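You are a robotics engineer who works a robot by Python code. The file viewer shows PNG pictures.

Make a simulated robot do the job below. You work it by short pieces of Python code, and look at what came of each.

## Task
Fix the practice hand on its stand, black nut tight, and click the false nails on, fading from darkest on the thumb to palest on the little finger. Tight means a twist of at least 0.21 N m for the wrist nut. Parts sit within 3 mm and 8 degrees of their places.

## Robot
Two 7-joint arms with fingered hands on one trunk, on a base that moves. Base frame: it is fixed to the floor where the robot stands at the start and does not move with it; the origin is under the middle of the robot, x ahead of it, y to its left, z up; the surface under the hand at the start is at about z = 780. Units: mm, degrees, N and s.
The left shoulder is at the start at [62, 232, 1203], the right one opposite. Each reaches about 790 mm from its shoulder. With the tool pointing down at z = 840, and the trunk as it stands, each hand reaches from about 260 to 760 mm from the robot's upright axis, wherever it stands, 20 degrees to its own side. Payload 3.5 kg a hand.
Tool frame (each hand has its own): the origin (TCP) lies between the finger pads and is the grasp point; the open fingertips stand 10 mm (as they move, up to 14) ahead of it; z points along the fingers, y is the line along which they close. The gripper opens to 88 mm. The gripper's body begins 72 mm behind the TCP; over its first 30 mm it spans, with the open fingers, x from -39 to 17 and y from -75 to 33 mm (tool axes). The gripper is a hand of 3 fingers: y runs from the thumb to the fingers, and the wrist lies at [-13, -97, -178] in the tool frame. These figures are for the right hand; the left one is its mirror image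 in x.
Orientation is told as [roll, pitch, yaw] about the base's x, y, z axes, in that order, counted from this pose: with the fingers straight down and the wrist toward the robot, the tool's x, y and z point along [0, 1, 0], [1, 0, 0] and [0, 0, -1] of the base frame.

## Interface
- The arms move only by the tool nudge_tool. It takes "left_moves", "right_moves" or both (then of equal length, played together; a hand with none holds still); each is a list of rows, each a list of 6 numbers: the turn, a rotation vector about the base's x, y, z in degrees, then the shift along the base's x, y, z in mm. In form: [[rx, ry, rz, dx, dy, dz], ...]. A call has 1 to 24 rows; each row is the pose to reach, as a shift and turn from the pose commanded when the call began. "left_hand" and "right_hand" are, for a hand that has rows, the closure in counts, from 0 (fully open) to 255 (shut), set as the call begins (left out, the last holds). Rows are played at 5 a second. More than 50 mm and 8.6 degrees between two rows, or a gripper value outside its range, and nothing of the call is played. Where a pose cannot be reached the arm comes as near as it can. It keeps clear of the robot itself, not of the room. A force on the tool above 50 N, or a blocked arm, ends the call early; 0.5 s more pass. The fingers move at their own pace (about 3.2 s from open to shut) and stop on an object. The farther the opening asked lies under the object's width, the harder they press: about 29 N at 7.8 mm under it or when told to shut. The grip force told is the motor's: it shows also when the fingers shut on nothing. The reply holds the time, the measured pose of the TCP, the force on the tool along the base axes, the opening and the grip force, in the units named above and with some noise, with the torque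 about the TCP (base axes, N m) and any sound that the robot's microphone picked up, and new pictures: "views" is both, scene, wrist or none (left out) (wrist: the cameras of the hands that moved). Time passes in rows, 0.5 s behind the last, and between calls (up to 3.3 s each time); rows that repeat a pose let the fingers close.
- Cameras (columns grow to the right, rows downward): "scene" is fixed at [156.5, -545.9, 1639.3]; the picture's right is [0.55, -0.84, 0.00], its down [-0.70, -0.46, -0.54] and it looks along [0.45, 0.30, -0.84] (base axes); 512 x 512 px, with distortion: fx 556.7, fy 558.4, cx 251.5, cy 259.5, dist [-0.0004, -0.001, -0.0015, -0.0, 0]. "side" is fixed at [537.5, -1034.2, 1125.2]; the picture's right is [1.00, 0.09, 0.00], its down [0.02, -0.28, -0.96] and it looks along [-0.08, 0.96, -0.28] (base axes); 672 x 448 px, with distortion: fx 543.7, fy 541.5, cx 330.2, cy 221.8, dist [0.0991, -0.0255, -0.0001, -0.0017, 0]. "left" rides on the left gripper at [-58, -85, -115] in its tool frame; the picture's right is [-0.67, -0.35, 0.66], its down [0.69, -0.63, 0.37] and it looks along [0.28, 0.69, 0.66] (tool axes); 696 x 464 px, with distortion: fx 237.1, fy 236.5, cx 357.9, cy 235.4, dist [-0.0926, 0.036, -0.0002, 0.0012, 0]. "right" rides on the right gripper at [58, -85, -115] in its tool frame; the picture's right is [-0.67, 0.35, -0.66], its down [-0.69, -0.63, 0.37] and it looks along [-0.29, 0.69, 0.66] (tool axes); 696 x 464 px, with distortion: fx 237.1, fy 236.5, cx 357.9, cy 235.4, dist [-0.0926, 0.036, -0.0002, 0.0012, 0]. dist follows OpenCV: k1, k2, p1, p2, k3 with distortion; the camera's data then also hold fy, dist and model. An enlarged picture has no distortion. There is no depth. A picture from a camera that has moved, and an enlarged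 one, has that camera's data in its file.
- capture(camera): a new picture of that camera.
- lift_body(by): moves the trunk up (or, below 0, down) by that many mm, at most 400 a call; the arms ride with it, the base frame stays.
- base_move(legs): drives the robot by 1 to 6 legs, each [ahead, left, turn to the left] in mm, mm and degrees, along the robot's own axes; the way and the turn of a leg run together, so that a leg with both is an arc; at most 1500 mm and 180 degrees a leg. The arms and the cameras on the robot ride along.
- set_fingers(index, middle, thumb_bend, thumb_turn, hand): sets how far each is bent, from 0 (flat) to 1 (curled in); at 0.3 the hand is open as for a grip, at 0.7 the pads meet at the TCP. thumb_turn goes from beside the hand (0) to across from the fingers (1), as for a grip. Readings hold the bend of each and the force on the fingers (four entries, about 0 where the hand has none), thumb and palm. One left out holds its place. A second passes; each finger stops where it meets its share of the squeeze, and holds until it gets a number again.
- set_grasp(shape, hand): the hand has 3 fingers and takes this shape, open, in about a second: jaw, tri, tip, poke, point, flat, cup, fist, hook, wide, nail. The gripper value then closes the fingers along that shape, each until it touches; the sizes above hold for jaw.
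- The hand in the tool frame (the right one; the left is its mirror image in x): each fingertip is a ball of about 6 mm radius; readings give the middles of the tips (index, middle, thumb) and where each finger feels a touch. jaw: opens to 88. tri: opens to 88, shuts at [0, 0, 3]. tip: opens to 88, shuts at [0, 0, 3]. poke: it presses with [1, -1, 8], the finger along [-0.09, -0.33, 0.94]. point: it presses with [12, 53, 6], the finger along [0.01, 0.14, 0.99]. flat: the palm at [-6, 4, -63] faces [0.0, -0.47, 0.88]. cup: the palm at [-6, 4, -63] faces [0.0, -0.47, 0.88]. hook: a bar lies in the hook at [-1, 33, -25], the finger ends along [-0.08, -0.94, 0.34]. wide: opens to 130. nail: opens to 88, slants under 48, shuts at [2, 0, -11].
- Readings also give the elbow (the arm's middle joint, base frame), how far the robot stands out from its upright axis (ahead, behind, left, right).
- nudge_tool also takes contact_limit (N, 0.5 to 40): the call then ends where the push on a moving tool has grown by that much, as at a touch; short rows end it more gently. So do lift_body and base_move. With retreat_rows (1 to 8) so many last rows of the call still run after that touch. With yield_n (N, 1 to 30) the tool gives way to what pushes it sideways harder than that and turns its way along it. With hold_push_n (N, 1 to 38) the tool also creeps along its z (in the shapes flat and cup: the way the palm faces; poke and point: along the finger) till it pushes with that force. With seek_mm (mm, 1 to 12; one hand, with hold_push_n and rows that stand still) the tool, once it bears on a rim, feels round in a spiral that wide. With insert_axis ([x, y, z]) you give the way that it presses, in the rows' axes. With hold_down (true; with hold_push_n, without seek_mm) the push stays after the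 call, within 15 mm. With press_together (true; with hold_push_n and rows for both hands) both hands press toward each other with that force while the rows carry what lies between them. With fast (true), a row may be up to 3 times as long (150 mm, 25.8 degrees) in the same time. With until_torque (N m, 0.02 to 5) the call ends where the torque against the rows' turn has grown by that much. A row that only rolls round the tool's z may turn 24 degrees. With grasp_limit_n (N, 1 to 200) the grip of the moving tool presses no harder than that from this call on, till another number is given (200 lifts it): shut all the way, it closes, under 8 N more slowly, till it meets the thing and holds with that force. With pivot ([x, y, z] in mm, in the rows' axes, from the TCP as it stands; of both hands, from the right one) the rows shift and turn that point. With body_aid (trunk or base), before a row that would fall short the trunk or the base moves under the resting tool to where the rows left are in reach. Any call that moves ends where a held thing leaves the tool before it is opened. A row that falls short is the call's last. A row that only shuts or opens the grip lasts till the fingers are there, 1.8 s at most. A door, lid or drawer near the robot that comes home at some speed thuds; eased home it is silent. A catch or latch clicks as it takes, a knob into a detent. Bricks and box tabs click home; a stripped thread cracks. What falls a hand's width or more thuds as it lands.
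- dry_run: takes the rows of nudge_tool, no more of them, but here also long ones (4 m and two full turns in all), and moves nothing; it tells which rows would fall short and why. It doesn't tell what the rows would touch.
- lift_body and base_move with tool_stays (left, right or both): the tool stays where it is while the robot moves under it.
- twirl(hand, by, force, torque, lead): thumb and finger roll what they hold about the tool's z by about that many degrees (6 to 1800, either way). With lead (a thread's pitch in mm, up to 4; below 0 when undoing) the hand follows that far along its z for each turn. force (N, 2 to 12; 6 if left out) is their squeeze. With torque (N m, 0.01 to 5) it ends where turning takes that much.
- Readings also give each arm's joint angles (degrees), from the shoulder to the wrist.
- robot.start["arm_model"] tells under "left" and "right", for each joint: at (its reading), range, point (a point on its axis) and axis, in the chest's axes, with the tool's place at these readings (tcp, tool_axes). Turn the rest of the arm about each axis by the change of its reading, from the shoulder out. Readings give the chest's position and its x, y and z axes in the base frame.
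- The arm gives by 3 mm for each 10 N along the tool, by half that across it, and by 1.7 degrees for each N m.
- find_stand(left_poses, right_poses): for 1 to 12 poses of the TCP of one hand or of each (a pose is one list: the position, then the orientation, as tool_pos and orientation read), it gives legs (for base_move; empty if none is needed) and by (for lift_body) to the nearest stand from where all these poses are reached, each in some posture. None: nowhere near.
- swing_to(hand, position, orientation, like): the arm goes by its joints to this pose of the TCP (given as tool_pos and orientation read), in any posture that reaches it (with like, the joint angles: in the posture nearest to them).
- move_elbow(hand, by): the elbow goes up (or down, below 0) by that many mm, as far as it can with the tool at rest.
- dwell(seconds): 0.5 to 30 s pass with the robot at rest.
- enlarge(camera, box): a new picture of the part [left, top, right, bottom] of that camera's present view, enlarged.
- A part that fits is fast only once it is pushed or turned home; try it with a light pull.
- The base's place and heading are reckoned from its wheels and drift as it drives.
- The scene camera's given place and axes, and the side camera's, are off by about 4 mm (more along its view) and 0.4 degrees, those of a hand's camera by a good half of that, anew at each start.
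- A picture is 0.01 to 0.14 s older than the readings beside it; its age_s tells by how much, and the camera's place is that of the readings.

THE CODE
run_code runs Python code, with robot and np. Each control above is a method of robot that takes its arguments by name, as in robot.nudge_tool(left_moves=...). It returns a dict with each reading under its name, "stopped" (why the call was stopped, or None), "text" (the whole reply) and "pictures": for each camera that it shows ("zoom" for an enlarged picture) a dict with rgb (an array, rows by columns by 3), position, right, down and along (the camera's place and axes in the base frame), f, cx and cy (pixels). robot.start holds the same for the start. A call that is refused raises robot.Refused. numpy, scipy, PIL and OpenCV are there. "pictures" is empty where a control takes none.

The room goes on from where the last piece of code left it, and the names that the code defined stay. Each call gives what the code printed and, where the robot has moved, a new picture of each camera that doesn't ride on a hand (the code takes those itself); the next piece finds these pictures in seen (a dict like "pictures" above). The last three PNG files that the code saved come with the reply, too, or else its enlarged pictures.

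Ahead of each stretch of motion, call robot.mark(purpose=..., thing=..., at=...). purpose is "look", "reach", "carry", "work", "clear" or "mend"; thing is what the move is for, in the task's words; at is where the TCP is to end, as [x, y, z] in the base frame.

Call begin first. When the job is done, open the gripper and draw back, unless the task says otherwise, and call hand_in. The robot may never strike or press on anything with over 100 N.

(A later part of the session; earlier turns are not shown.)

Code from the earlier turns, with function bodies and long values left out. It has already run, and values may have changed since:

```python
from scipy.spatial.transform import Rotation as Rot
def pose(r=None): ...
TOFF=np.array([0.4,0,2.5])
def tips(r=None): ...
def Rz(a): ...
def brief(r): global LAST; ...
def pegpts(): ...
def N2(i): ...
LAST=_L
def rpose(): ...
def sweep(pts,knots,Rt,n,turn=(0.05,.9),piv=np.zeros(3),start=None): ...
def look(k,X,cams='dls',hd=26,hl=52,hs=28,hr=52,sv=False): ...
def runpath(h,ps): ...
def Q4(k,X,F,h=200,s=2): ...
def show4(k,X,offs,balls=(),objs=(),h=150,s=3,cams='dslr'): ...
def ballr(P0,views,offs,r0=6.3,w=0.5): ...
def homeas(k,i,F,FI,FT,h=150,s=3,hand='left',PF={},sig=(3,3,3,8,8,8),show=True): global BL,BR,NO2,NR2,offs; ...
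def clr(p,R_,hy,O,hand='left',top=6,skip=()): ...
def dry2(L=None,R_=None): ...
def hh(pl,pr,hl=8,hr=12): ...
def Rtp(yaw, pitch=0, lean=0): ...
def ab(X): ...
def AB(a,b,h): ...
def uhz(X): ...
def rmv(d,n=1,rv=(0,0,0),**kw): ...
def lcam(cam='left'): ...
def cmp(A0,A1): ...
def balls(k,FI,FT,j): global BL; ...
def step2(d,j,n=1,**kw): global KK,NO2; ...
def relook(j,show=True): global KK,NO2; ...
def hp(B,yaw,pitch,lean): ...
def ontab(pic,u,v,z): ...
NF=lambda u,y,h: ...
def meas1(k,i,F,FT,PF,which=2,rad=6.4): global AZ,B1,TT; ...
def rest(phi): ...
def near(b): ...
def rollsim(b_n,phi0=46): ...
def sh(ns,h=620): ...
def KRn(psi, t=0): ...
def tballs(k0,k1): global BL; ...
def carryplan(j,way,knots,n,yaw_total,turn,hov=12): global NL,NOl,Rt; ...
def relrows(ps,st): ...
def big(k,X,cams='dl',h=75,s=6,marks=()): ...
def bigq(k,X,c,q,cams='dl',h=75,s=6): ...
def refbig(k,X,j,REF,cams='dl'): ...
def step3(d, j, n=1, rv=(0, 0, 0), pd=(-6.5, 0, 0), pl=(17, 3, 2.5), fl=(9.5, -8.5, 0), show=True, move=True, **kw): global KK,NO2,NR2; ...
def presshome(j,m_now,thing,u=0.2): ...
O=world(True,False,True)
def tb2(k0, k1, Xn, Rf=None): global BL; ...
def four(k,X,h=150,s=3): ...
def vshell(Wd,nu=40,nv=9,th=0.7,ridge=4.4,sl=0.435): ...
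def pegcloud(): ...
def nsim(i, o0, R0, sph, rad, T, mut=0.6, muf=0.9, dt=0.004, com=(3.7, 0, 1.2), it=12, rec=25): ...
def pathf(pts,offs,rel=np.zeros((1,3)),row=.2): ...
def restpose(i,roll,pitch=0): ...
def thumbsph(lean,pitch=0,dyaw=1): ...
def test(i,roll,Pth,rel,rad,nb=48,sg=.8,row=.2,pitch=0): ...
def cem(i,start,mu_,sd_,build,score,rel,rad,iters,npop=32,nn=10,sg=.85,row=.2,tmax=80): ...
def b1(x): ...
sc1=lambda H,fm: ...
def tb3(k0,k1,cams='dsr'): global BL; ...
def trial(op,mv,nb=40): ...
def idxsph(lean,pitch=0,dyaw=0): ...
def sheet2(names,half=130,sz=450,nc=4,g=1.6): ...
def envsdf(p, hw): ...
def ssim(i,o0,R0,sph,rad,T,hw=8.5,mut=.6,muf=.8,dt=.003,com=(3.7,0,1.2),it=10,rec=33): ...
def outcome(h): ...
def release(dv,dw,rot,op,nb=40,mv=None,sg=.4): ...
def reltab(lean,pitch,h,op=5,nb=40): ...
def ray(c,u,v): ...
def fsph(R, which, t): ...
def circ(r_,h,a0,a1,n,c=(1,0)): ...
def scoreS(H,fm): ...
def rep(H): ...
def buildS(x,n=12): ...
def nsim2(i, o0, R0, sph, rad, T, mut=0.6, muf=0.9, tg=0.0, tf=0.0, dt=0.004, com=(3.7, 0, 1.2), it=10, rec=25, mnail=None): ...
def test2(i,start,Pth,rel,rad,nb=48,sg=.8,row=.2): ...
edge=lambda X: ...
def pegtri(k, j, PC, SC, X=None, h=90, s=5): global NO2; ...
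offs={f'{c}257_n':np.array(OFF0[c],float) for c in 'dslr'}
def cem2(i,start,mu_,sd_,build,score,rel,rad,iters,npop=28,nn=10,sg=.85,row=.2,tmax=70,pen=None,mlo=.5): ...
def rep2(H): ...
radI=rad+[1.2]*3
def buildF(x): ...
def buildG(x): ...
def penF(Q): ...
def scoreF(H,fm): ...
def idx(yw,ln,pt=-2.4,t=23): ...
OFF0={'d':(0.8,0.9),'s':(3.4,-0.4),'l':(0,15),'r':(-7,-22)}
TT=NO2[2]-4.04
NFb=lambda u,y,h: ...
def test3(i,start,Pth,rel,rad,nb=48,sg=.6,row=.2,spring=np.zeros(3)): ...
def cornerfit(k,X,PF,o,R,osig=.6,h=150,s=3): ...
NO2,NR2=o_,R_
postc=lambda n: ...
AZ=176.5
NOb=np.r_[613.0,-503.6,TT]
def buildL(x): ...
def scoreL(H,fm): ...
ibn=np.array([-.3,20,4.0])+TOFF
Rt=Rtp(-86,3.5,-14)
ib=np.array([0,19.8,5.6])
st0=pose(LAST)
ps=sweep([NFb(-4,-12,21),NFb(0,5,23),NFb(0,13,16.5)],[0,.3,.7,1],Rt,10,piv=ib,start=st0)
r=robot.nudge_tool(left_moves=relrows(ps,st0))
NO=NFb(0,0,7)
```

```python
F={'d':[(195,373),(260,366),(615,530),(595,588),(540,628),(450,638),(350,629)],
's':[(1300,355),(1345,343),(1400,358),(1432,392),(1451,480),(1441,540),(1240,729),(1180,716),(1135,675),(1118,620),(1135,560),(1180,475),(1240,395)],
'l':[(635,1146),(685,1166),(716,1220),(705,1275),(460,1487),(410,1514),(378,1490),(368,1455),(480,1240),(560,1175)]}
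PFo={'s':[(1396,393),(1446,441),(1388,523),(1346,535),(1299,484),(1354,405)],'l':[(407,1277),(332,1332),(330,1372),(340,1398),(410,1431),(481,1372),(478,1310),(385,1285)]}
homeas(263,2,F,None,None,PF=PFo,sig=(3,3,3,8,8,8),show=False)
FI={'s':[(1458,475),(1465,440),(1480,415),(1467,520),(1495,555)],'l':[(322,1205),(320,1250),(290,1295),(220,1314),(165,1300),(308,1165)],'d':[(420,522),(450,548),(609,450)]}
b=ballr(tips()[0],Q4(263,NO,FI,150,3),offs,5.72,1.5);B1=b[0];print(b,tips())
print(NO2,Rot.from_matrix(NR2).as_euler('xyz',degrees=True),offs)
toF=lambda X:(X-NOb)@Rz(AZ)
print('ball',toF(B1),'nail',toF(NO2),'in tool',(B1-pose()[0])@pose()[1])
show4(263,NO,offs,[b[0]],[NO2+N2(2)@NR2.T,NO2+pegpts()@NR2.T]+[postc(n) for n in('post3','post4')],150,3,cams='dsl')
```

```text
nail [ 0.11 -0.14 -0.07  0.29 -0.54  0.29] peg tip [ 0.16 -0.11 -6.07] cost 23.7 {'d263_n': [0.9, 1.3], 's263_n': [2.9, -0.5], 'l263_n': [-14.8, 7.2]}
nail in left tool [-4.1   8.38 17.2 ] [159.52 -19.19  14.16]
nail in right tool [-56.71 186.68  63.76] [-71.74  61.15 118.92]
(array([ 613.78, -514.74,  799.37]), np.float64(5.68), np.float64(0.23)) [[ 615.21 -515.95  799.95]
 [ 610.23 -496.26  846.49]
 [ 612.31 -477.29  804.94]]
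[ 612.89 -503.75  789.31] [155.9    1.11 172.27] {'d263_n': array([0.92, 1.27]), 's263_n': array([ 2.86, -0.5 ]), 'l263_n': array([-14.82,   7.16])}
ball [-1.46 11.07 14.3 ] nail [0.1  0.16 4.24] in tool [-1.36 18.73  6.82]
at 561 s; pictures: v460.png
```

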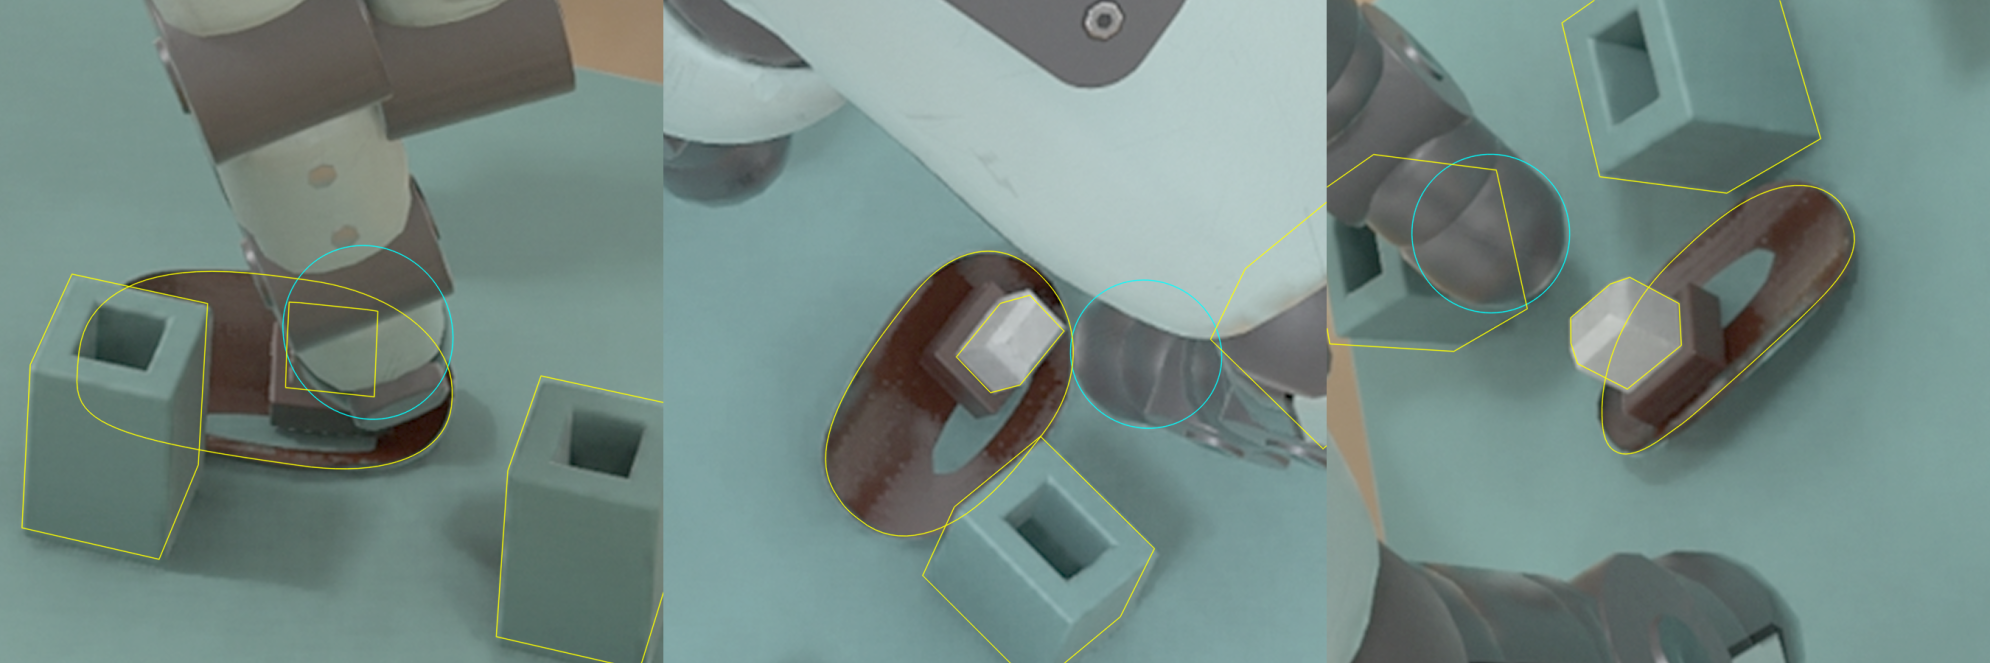

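```python
AZ=174.;NOb=np.r_[612.9,-503.75,785.27];relI=idx(-86,-14,3.5,20)
s0=toF(B1);print(s0)
pth=np.array([s0,(0,8.3,12.8),(0,3.4,13.1),(0.5,8,13.2),(1.2,11.8,11),(1.5,12.3,8.6)])
H,fm,of,pr=test3(2,restpose(2,156.5),pth,relI,radI,nb=48,sg=.7);ro=H[-1,:,3];print((ro<-150).mean(),H[-1,ro<-150,:2].mean(0),H[-1,:,5].round(),np.median(H[:,:,3],1).round(),of[ro>-150])
Rt=pose()[1];ibm=np.array([-1.36,18.73,6.82]);print(clr(NFb(*pth[-1])-Rt@[0,19.8,5.5],Rt,19.8,O,skip=('brown',)))
```

```text
[-2.02 10.83 14.1 ]
0.2916666666666667 [ 0.1  -3.72] [  0.   1.   0.  -8.  -3.  -1.   0. -12.  -2.  -0.   1.   0.  -4.  -3.  -4.  -1.   2.  -4.   3.  -1.  -2. -24.  -2.  -3.   0.   3.   1.  -1.  -1.   0.   2.
  -6.   0.  -3.   1.   1.   1.  -1.  -3.   1.  -1.   0.  -2.   0.  -0.  -2.   0.  -1.] [157. 156. 166.   4. 162. 157. 157. 157. 157. 157. 157. 157. 157. 157. 157.] [[-0.75  0.44  0.33]
 [-0.54  0.28  0.11]
 [-0.41  0.73 -0.32]
 [ 0.56 -0.71 -0.56]
 [ 0.89  0.32  0.4 ]
 [-0.37  0.5   0.69]
 [ 1.17 -0.86 -1.25]
 [ 0.16 -0.99  0.36]
 [-0.02  0.47 -0.3 ]
 [-0.56  0.82 -1.06]
 [-0.62  0.26  0.59]
 [ 0.78  1.18  0.59]
 [ 0.94  0.16 -0.85]
 [ 0.64  0.64  0.78]
 [ 0.16  0.63  0.25]
 [ 0.15  1.12  0.55]
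 [ 0.08 -0.47 -0.5 ]
 [ 0.03 -1.09 -0.87]
 [ 0.05  0.5   0.39]
 [ 0.29  0.7   0.77]
 [-0.42  0.26 -0.31]
 [ 0.27  0.66 -1.04]
 [-2.21  0.23  0.33]
 [ 1.59  0.71  0.2 ]
 [-0.4  -0.12  0.61]
 [ 0.91 -0.12 -0.37]
 [-1.42  0.38 -0.45]
 [-1.12 -0.48  0.49]
 [-0.07 -1.52  0.8 ]
 [-0.38  0.13 -0.74]
 [-0.52  0.84  0.47]
 [ 0.26  0.84  0.43]
 [-0.56  1.1  -0.12]
 [ 0.64 -0.34  0.11]]
[(1.6, 'i0', 'post3'), (1.7, 'inail', 'tray'), (1.8, 'ij', 'post3'), (3.0, 'i0', 'tray'), (3.7, 'i1', 'post3'), (3.9, 'tnail', 'tray')]
at 561 s; pictures: none, as the robot has not moved
```

```python
for a,b in(((0,2.6,13.8),(0,2.8,16.5)),((0,1.6,14.2),(0,2.,17)),((0,2.2,13.2),(0,1.8,16.5))):
    pth=np.array([s0,(0,8.3,12.8),a,b,(0.7,9,16),(1.3,12.3,12),(1.5,12.3,8.6)])
    H,fm,of,pr=test3(2,restpose(2,156.5),pth,relI,radI,nb=48,sg=.65);ro=H[-1,:,3];print((ro<-150).mean(),H[-1,ro<-150,:2].mean(0),np.percentile(H[-1,:,5],[0,10,50,90,100]).round(),np.median(H[:,:,3],1).round(),np.percentile(fm,[50,90]))
```

```text
0.7916666666666666 [ 0.06 -3.78] [-3. -1.  0.  1.  2.] [ 157.  156.  170. -167. -157. -157. -157. -157. -157. -157. -157. -157. -157. -157. -157. -157. -157.] [0.11 0.14]
0.9375 [ 0.08 -3.8 ] [-5. -1.  1.  1.  1.] [ 157.  156.  171. -162. -157. -157. -157. -157. -157. -157. -157. -157. -157. -157. -157. -157. -157.] [0.09 0.12]
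0.9375 [ 0.07 -3.87] [-7. -3. -1.  1.  9.] [ 157.  156.  170. -166. -157. -157. -157. -157. -157. -157. -157. -157. -157. -157. -157. -157. -157.] [0.16 0.19]
at 561 s; pictures: none, as the robot has not moved
```

```python
def stroke(pth,B=None,**kw):
    B=B1 if B is None else B
    r=robot.nudge_tool(left_moves=[np.r_[0,0,0,NFb(*q)-B].round(3).tolist() for q in pth],**kw);brief(r);return r
pth=[(0,8.3,12.8),(0,1.7,13.9),(0,1.8,17),(0.7,9,16),(1.3,12,11)]
robot.mark(purpose='mend',thing='brown false nail',at=(pose(LAST)[0]+NFb(*pth[-1])-B1).round().tolist())
stroke(pth)
look(264,NO,'dlsr',hd=34);four(264,NO)
```

```text
t: 562.6 | tool_pos: [607.8, -495.6, 804.7] | orientation: [14.1, 3.5, -85.8] | wrist_force: [-0.5, 0.1, -0.1] | ft_torque: [0.0, -0.01, -0.01] | finger_gap: 25.7 | gripper_force: 0.0 | finger forces: [0.0, 0.0, 0.0, 0.1, 0.0, 0.0] | fingertips: [[-0.3, 20.0, 4.0], [7.2, -2.9, -40.7], [0.1, -19.0, 1.5]] | joint angles: [59.0, 4.1, -40.8, 37.4, 68.1, -53.1, -34.2]
at 563 s; pictures: scene, side, v461.png
```

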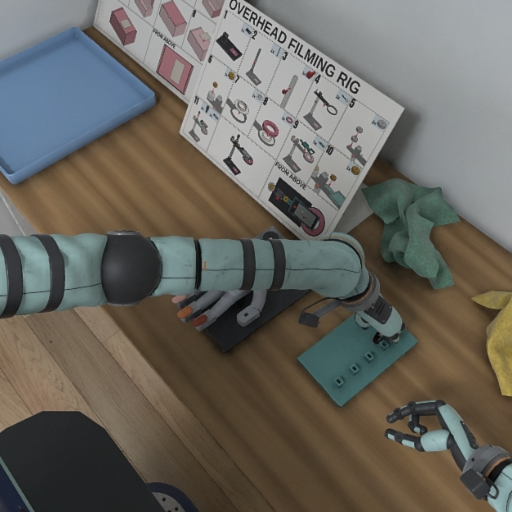

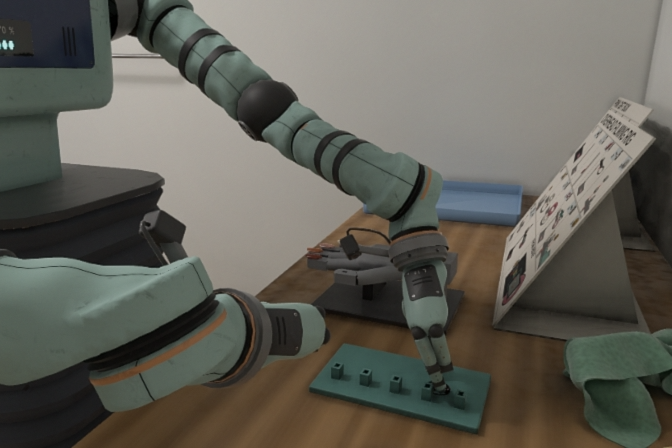

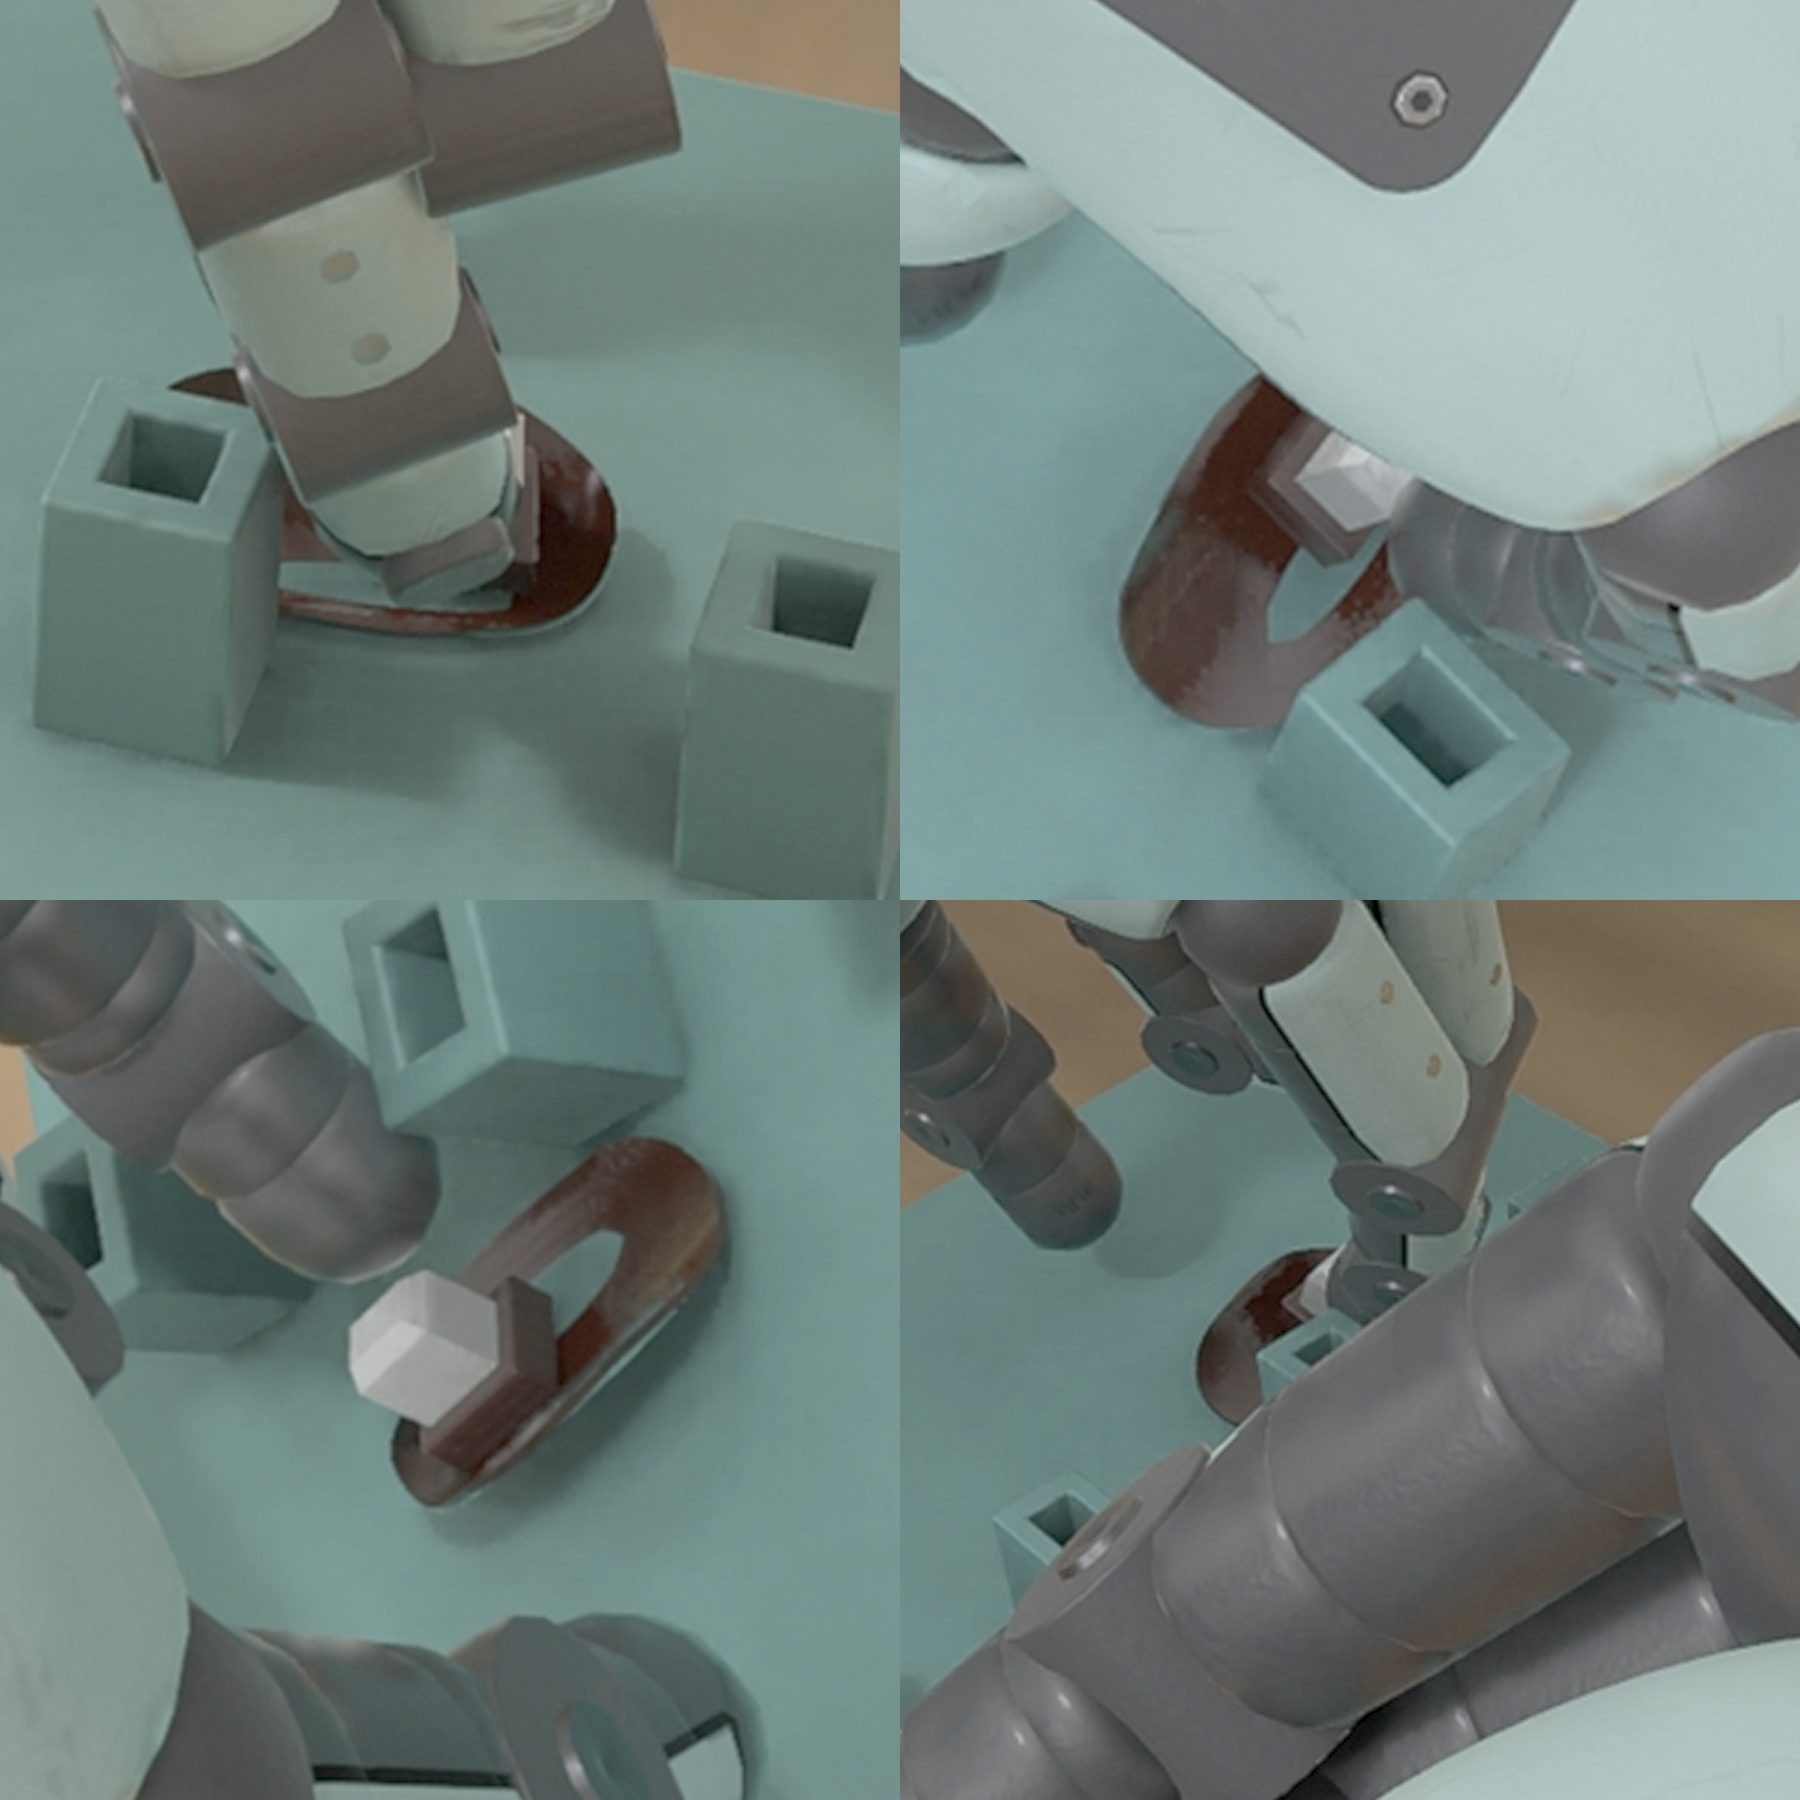

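```python
def m1(k,F,PFo,FI,sig=(3,3,3,8,8,8),cams='dsl',show=True):
    global B1
    homeas(k,2,F,None,None,PF=PFo,sig=sig,show=False)
    p,R=pose();b=ballr(p+R@ibm,Q4(k,NO,FI,150,3),offs,5.72,1.5);B1=b[0]
    print('ball',toF(B1),b[1:],'nail',toF(NO2),Rot.from_matrix(Rz(-AZ)@NR2).as_euler('xyz',degrees=True),'in tool',(B1-p)@R,'ball in nail',(B1-NO2)@NR2)
    if show: show4(k,NO,offs,[B1],[NO2+N2(2)@NR2.T,NO2+pegpts()@NR2.T],150,3,cams=cams)
F={'d':[(195,375),(615,530),(595,588),(540,628),(450,638),(350,629),(580,448)],
's':[(1240,727),(1180,715),(1137,675),(1119,620),(1136,560),(1181,475),(1240,395)],
'l':[(645,1138),(700,1158),(726,1215),(712,1270),(480,1485),(435,1507),(402,1485),(390,1445),(495,1238),(570,1172)]}
PFo={'s':[(1346,534),(1299,483)],'l':[(423,1272),(351,1326),(350,1368),(360,1393),(433,1426),(499,1366),(495,1302),(402,1280)]}
m1(264,F,PFo,{'s':[(1387,545),(1393,512),(1415,480),(1398,590)],'l':[(440,1175),(434,1225),(400,1268),(340,1283),(285,1267)],'d':[(322,548),(352,574),(516,495)]},show=False)
```

```text
nail [-0.02 -0.    0.13  1.34  0.2  -0.31] peg tip [-0.04  0.14 -5.87] cost 14.8 {'d264_n': [1.3, 1.1], 's264_n': [3.0, -0.2], 'l264_n': [-8.4, 4.6]}
nail in left tool [ 1.99  9.92 14.32] [160.71 -18.7   14.8 ]
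nail in right tool [-56.74 186.86  63.9 ] [-71.41  62.18 117.56]
ball [ 2.72  9.62 10.85] (np.float64(5.68), np.float64(0.13)) nail [-0.02 -0.04  3.93] [157.24   1.05  -1.37] in tool [-0.41 18.53  6.  ] ball in nail [  2.38  -6.28 -10.2 ]
at 563 s; pictures: none, as the robot has not moved
```

```python
pth=[(1.8,7.5,11.7),(1.0,4.8,12.7),(0.5,2.6,13.3)]
robot.mark(purpose='mend',thing='brown false nail',at=(pose(LAST)[0]+NFb(*pth[-1])-B1).round().tolist())
stroke(pth)
look(265,NO,'dlsr',hd=34);four(265,NO)
```

```text
t: 563.5 | tool_pos: [609.5, -489.4, 807.4] | orientation: [14.1, 3.5, -85.8] | wrist_force: [-0.1, -0.1, 0.2] | ft_torque: [0.0, -0.04, 0.0] | finger_gap: 25.7 | gripper_force: 0.0 | finger forces: [0.0, 0.0, 0.0, 0.1, 0.0, 0.0] | fingertips: [[-0.3, 20.0, 4.0], [7.2, -2.9, -40.7], [0.1, -19.0, 1.5]] | joint angles: [58.4, 5.2, -40.6, 39.3, 68.3, -54.2, -33.6]
at 564 s; pictures: scene, side, v462.png
```

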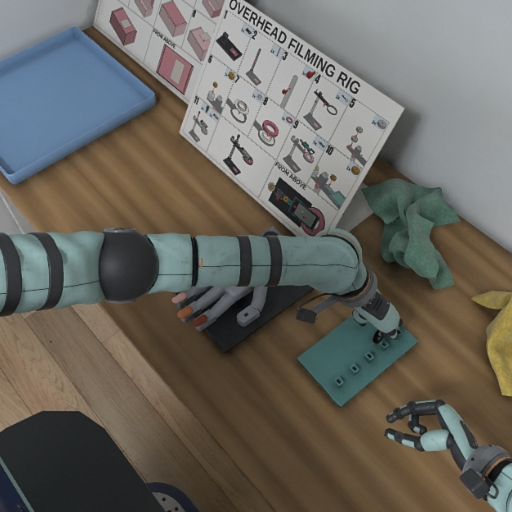

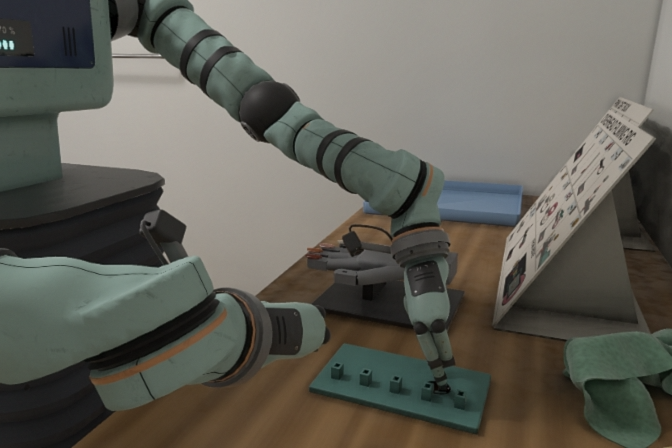

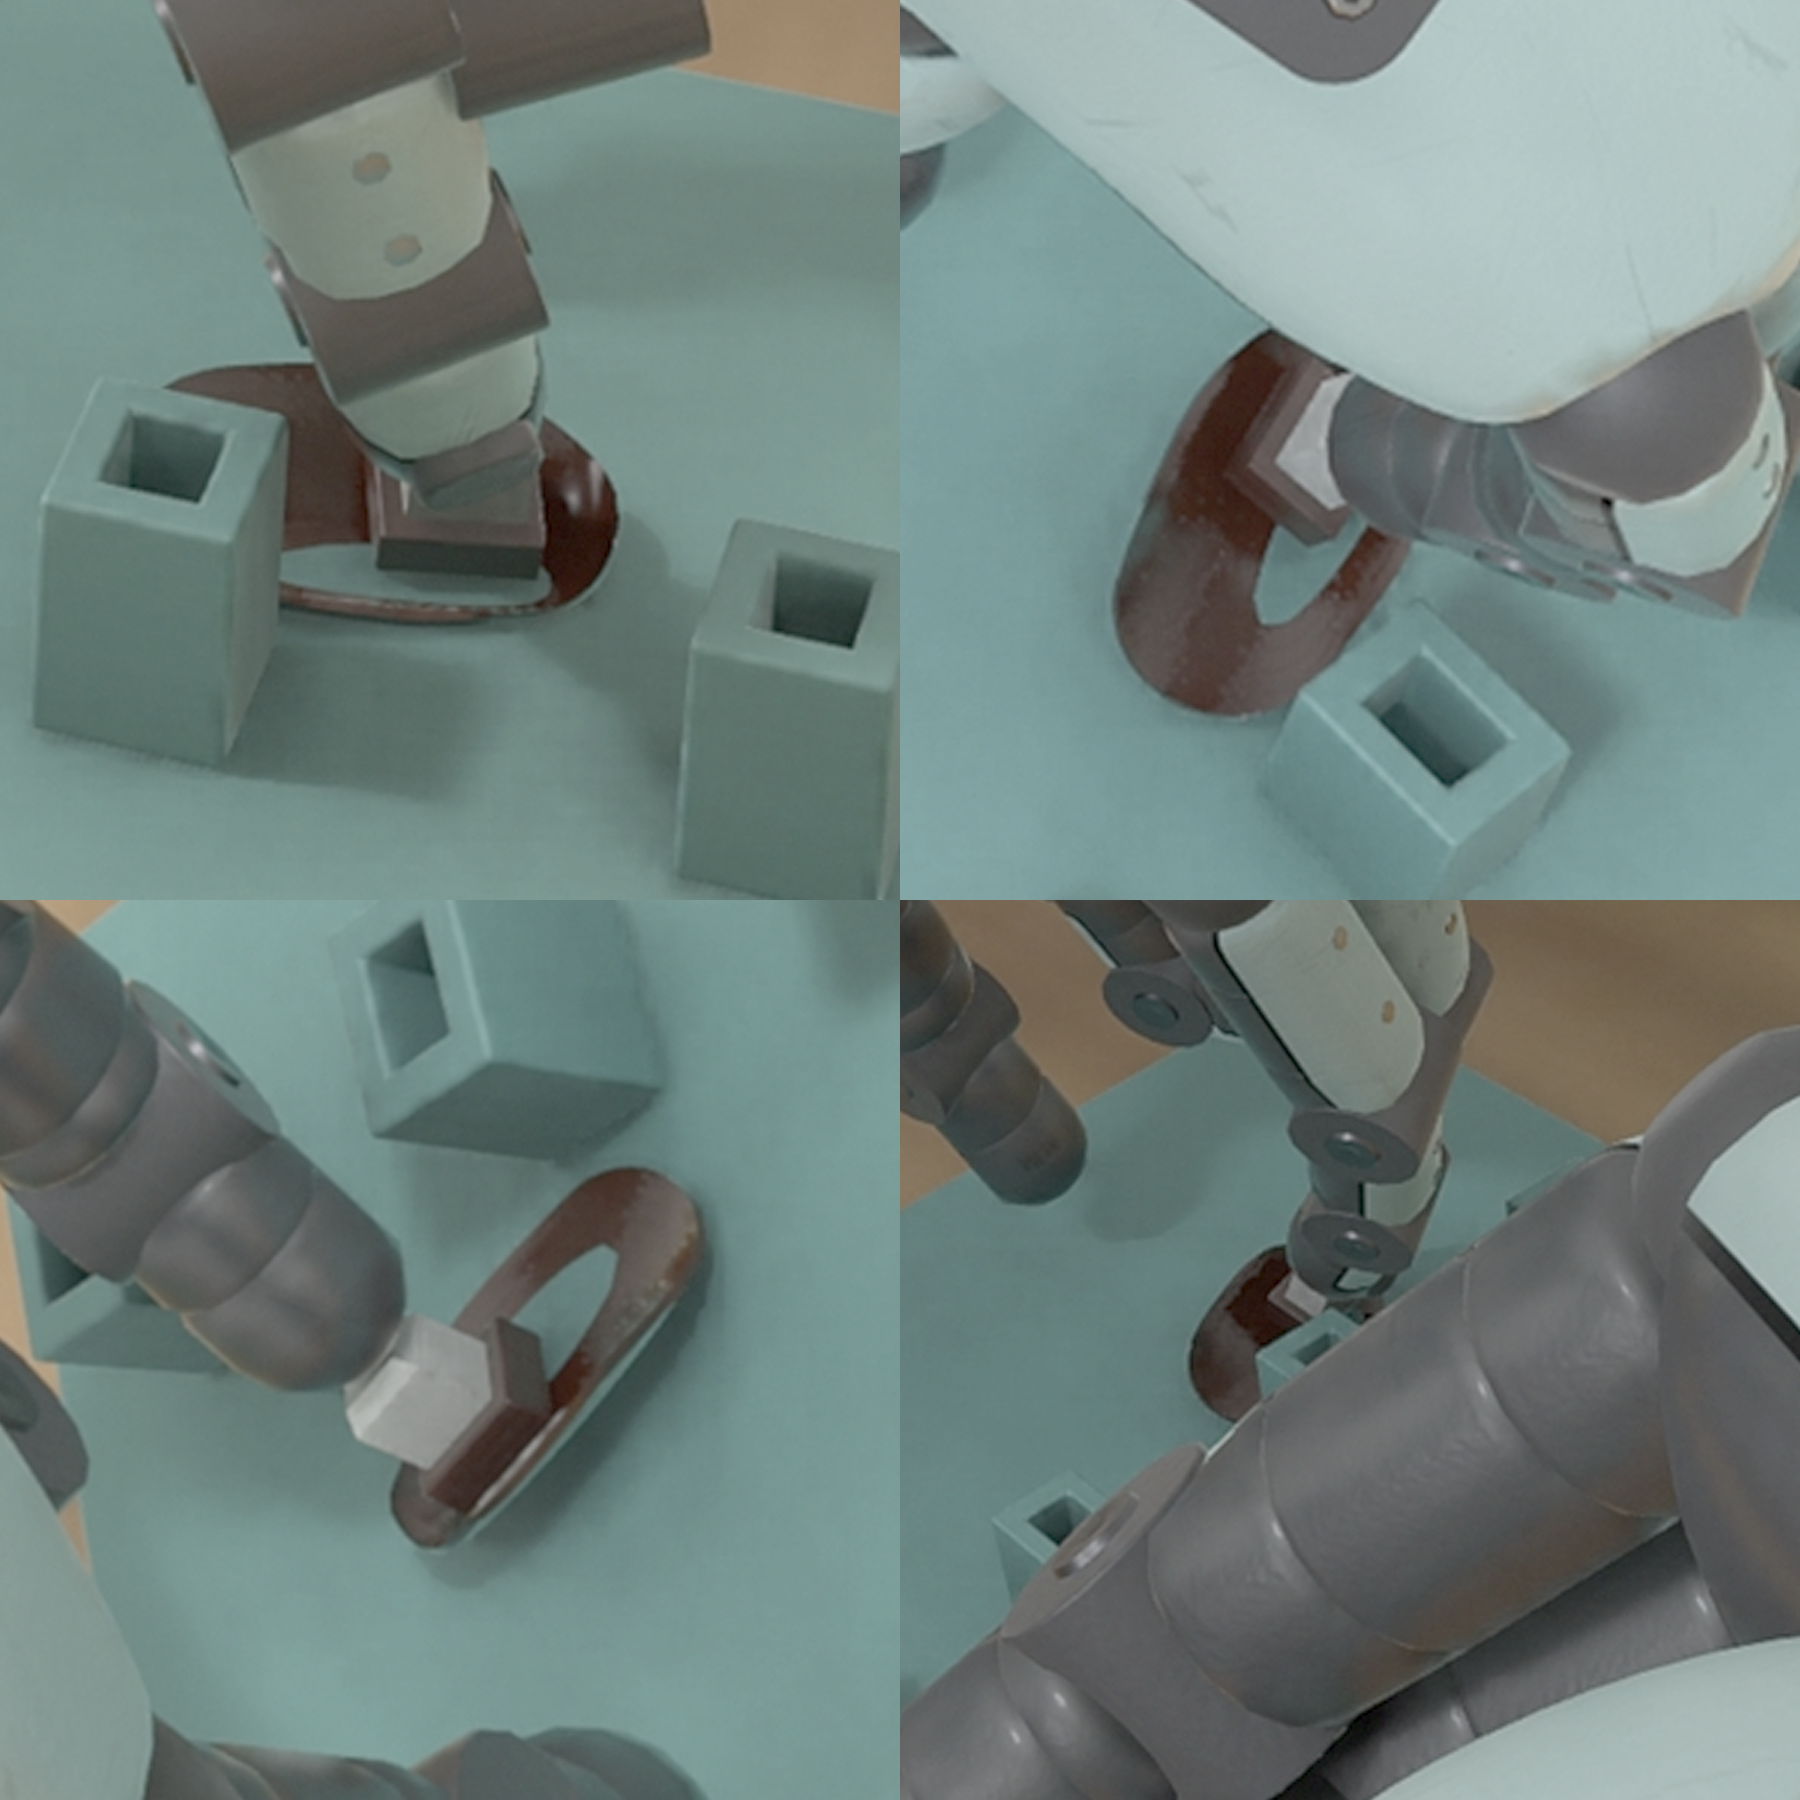

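```python
F={'d':[(190,372),(270,363),(619,515),(603,570),(550,612),(450,623),(350,617),(582,440)],
's':[(1230,715),(1175,705),(1133,668),(1114,605),(1130,535),(1170,445),(1225,362),(1385,580)],
'l':[(630,1166),(680,1187),(704,1240),(690,1300),(470,1533),(435,1549),(402,1530),(390,1487),(480,1288),(550,1210)]}
PFo={'s':[(1326,509),(1276,460)],'l':[(412,1313),(345,1410),(356,1437),(429,1469),(492,1402),(487,1340)]}
m1(265,F,PFo,{'s':[(1327,435),(1333,405),(1350,380),(1334,480),(1360,515)],'l':[(404,1270),(404,1310),(320,1388),(280,1390),(235,1368)],'d':[(355,450),(385,473),(545,390)]},show=True)
```

```text
nail [-0.37  1.77  1.14 -0.3   2.85 -4.57] peg tip [-0.67  1.77 -4.85] cost 17.4 {'d265_n': [0.9, 1.3], 's265_n': [2.9, -0.6], 'l265_n': [-14.4, 6.3]}
nail in left tool [-1.49 13.4  17.22] [160.37 -11.79  17.59]
nail in right tool [-56.26 188.06  65.27] [-76.06  59.48 113.09]
ball [ 1.27  3.78 13.96] (np.float64(5.76), np.float64(0.28)) nail [-0.44 -2.11  3.56] [157.11   0.18   3.94] in tool [-1.51 18.22  6.15] ball in nail [  2.07  -1.26 -11.82]
at 564 s; pictures: v463.png
```

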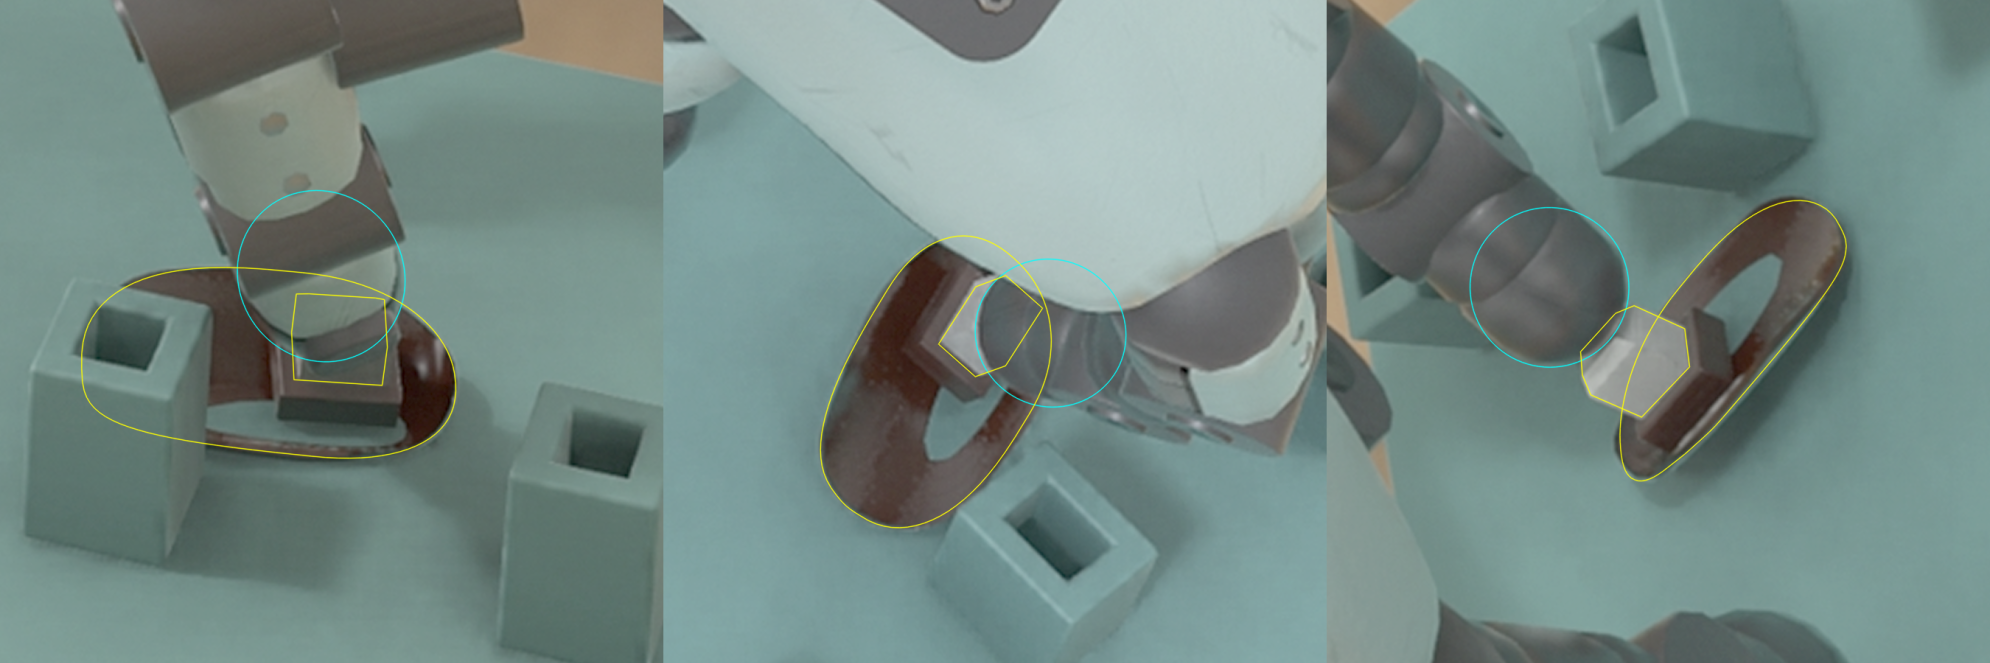

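```python
o1=toF(NO2);R1=Rz(-AZ)@NR2;s1=toF(B1);dz=np.array([0,0,4.04-o1[2]]);
for d in ([(0,0,0),(0,-3,.7),(0,-6.5,.8)],[(0,0,0),(0,-3,0.2),(0,-7,0)],[(0,0,0),(0,-3,1),(0,-7,1.4)],[(0,0,0),(0,3,-.5),(0,5.5,-3),(0,5.5,-3.3),(0,2,-2.5),(0,-2.5,-1.5)]):
    H,fm,of,pr=test3(2,(o1+dz,R1),s1+dz+np.array(d),relI,radI,nb=48,sg=.55);ro=H[-1,:,3];print((ro<0).mean(),H[-1,ro<0,:2].mean(0),np.percentile(H[-1,:,5],[0,10,50,90,100]).round(),np.median(H[:,:,3]%360,1).round(),np.percentile(fm,[50,90]))
```

```text
0.75 [-0.58 -4.86] [-27. -16.   1.   5.   6.] [161. 168. 175. 185. 187. 189. 190. 191. 192.] [0.18 0.29]
0.9166666666666666 [ 0.34 -4.55] [-27. -22.  -8.   2.   7.] [162. 167. 178. 191. 191. 192. 193. 195. 195.] [0.36 0.49]
0.5833333333333334 [-0.54 -5.23] [-29.  -7.   4.   5.   6.] [160. 165. 172. 182. 183. 184. 184. 184. 185.] [0.1  0.19]
0.9166666666666666 [-0.24 -5.78] [-2.  4.  4.  5.  6.] [157. 157. 156. 157. 157. 157. 157. 161. 174. 192. 203. 203. 203. 203. 203.] [0.07 0.08]
at 564 s; pictures: none, as the robot has not moved
```

```python
pth=[(0.8,6.8,14),(0.3,9.8,11.6),(0,9.6,10.5),(0,8.2,10.5),(0,5.8,11.1),(0,3.4,11.8),(0,1.2,12.4)]
robot.mark(purpose='mend',thing='brown false nail',at=(pose(LAST)[0]+NFb(*pth[-1])-B1).round().tolist())
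stroke(pth)
look(266,NO,'dlsr',hd=34);four(266,NO)
```

```text
t: 565.4 | tool_pos: [613.4, -487.0, 805.1] | orientation: [14.1, 3.6, -85.9] | wrist_force: [-0.4, 0.5, 0.5] | ft_torque: [0.01, -0.01, -0.04] | finger_gap: 25.7 | gripper_force: 0.1 | finger forces: [0.0, 0.0, 0.0, 0.1, 0.0, 0.0] | fingertips: [[-0.3, 20.0, 4.0], [7.2, -2.9, -40.7], [0.1, -19.0, 1.5]] | joint angles: [58.9, 5.0, -40.1, 37.7, 68.9, -53.8, -35.2]
at 565 s; pictures: scene, side, v464.png
```

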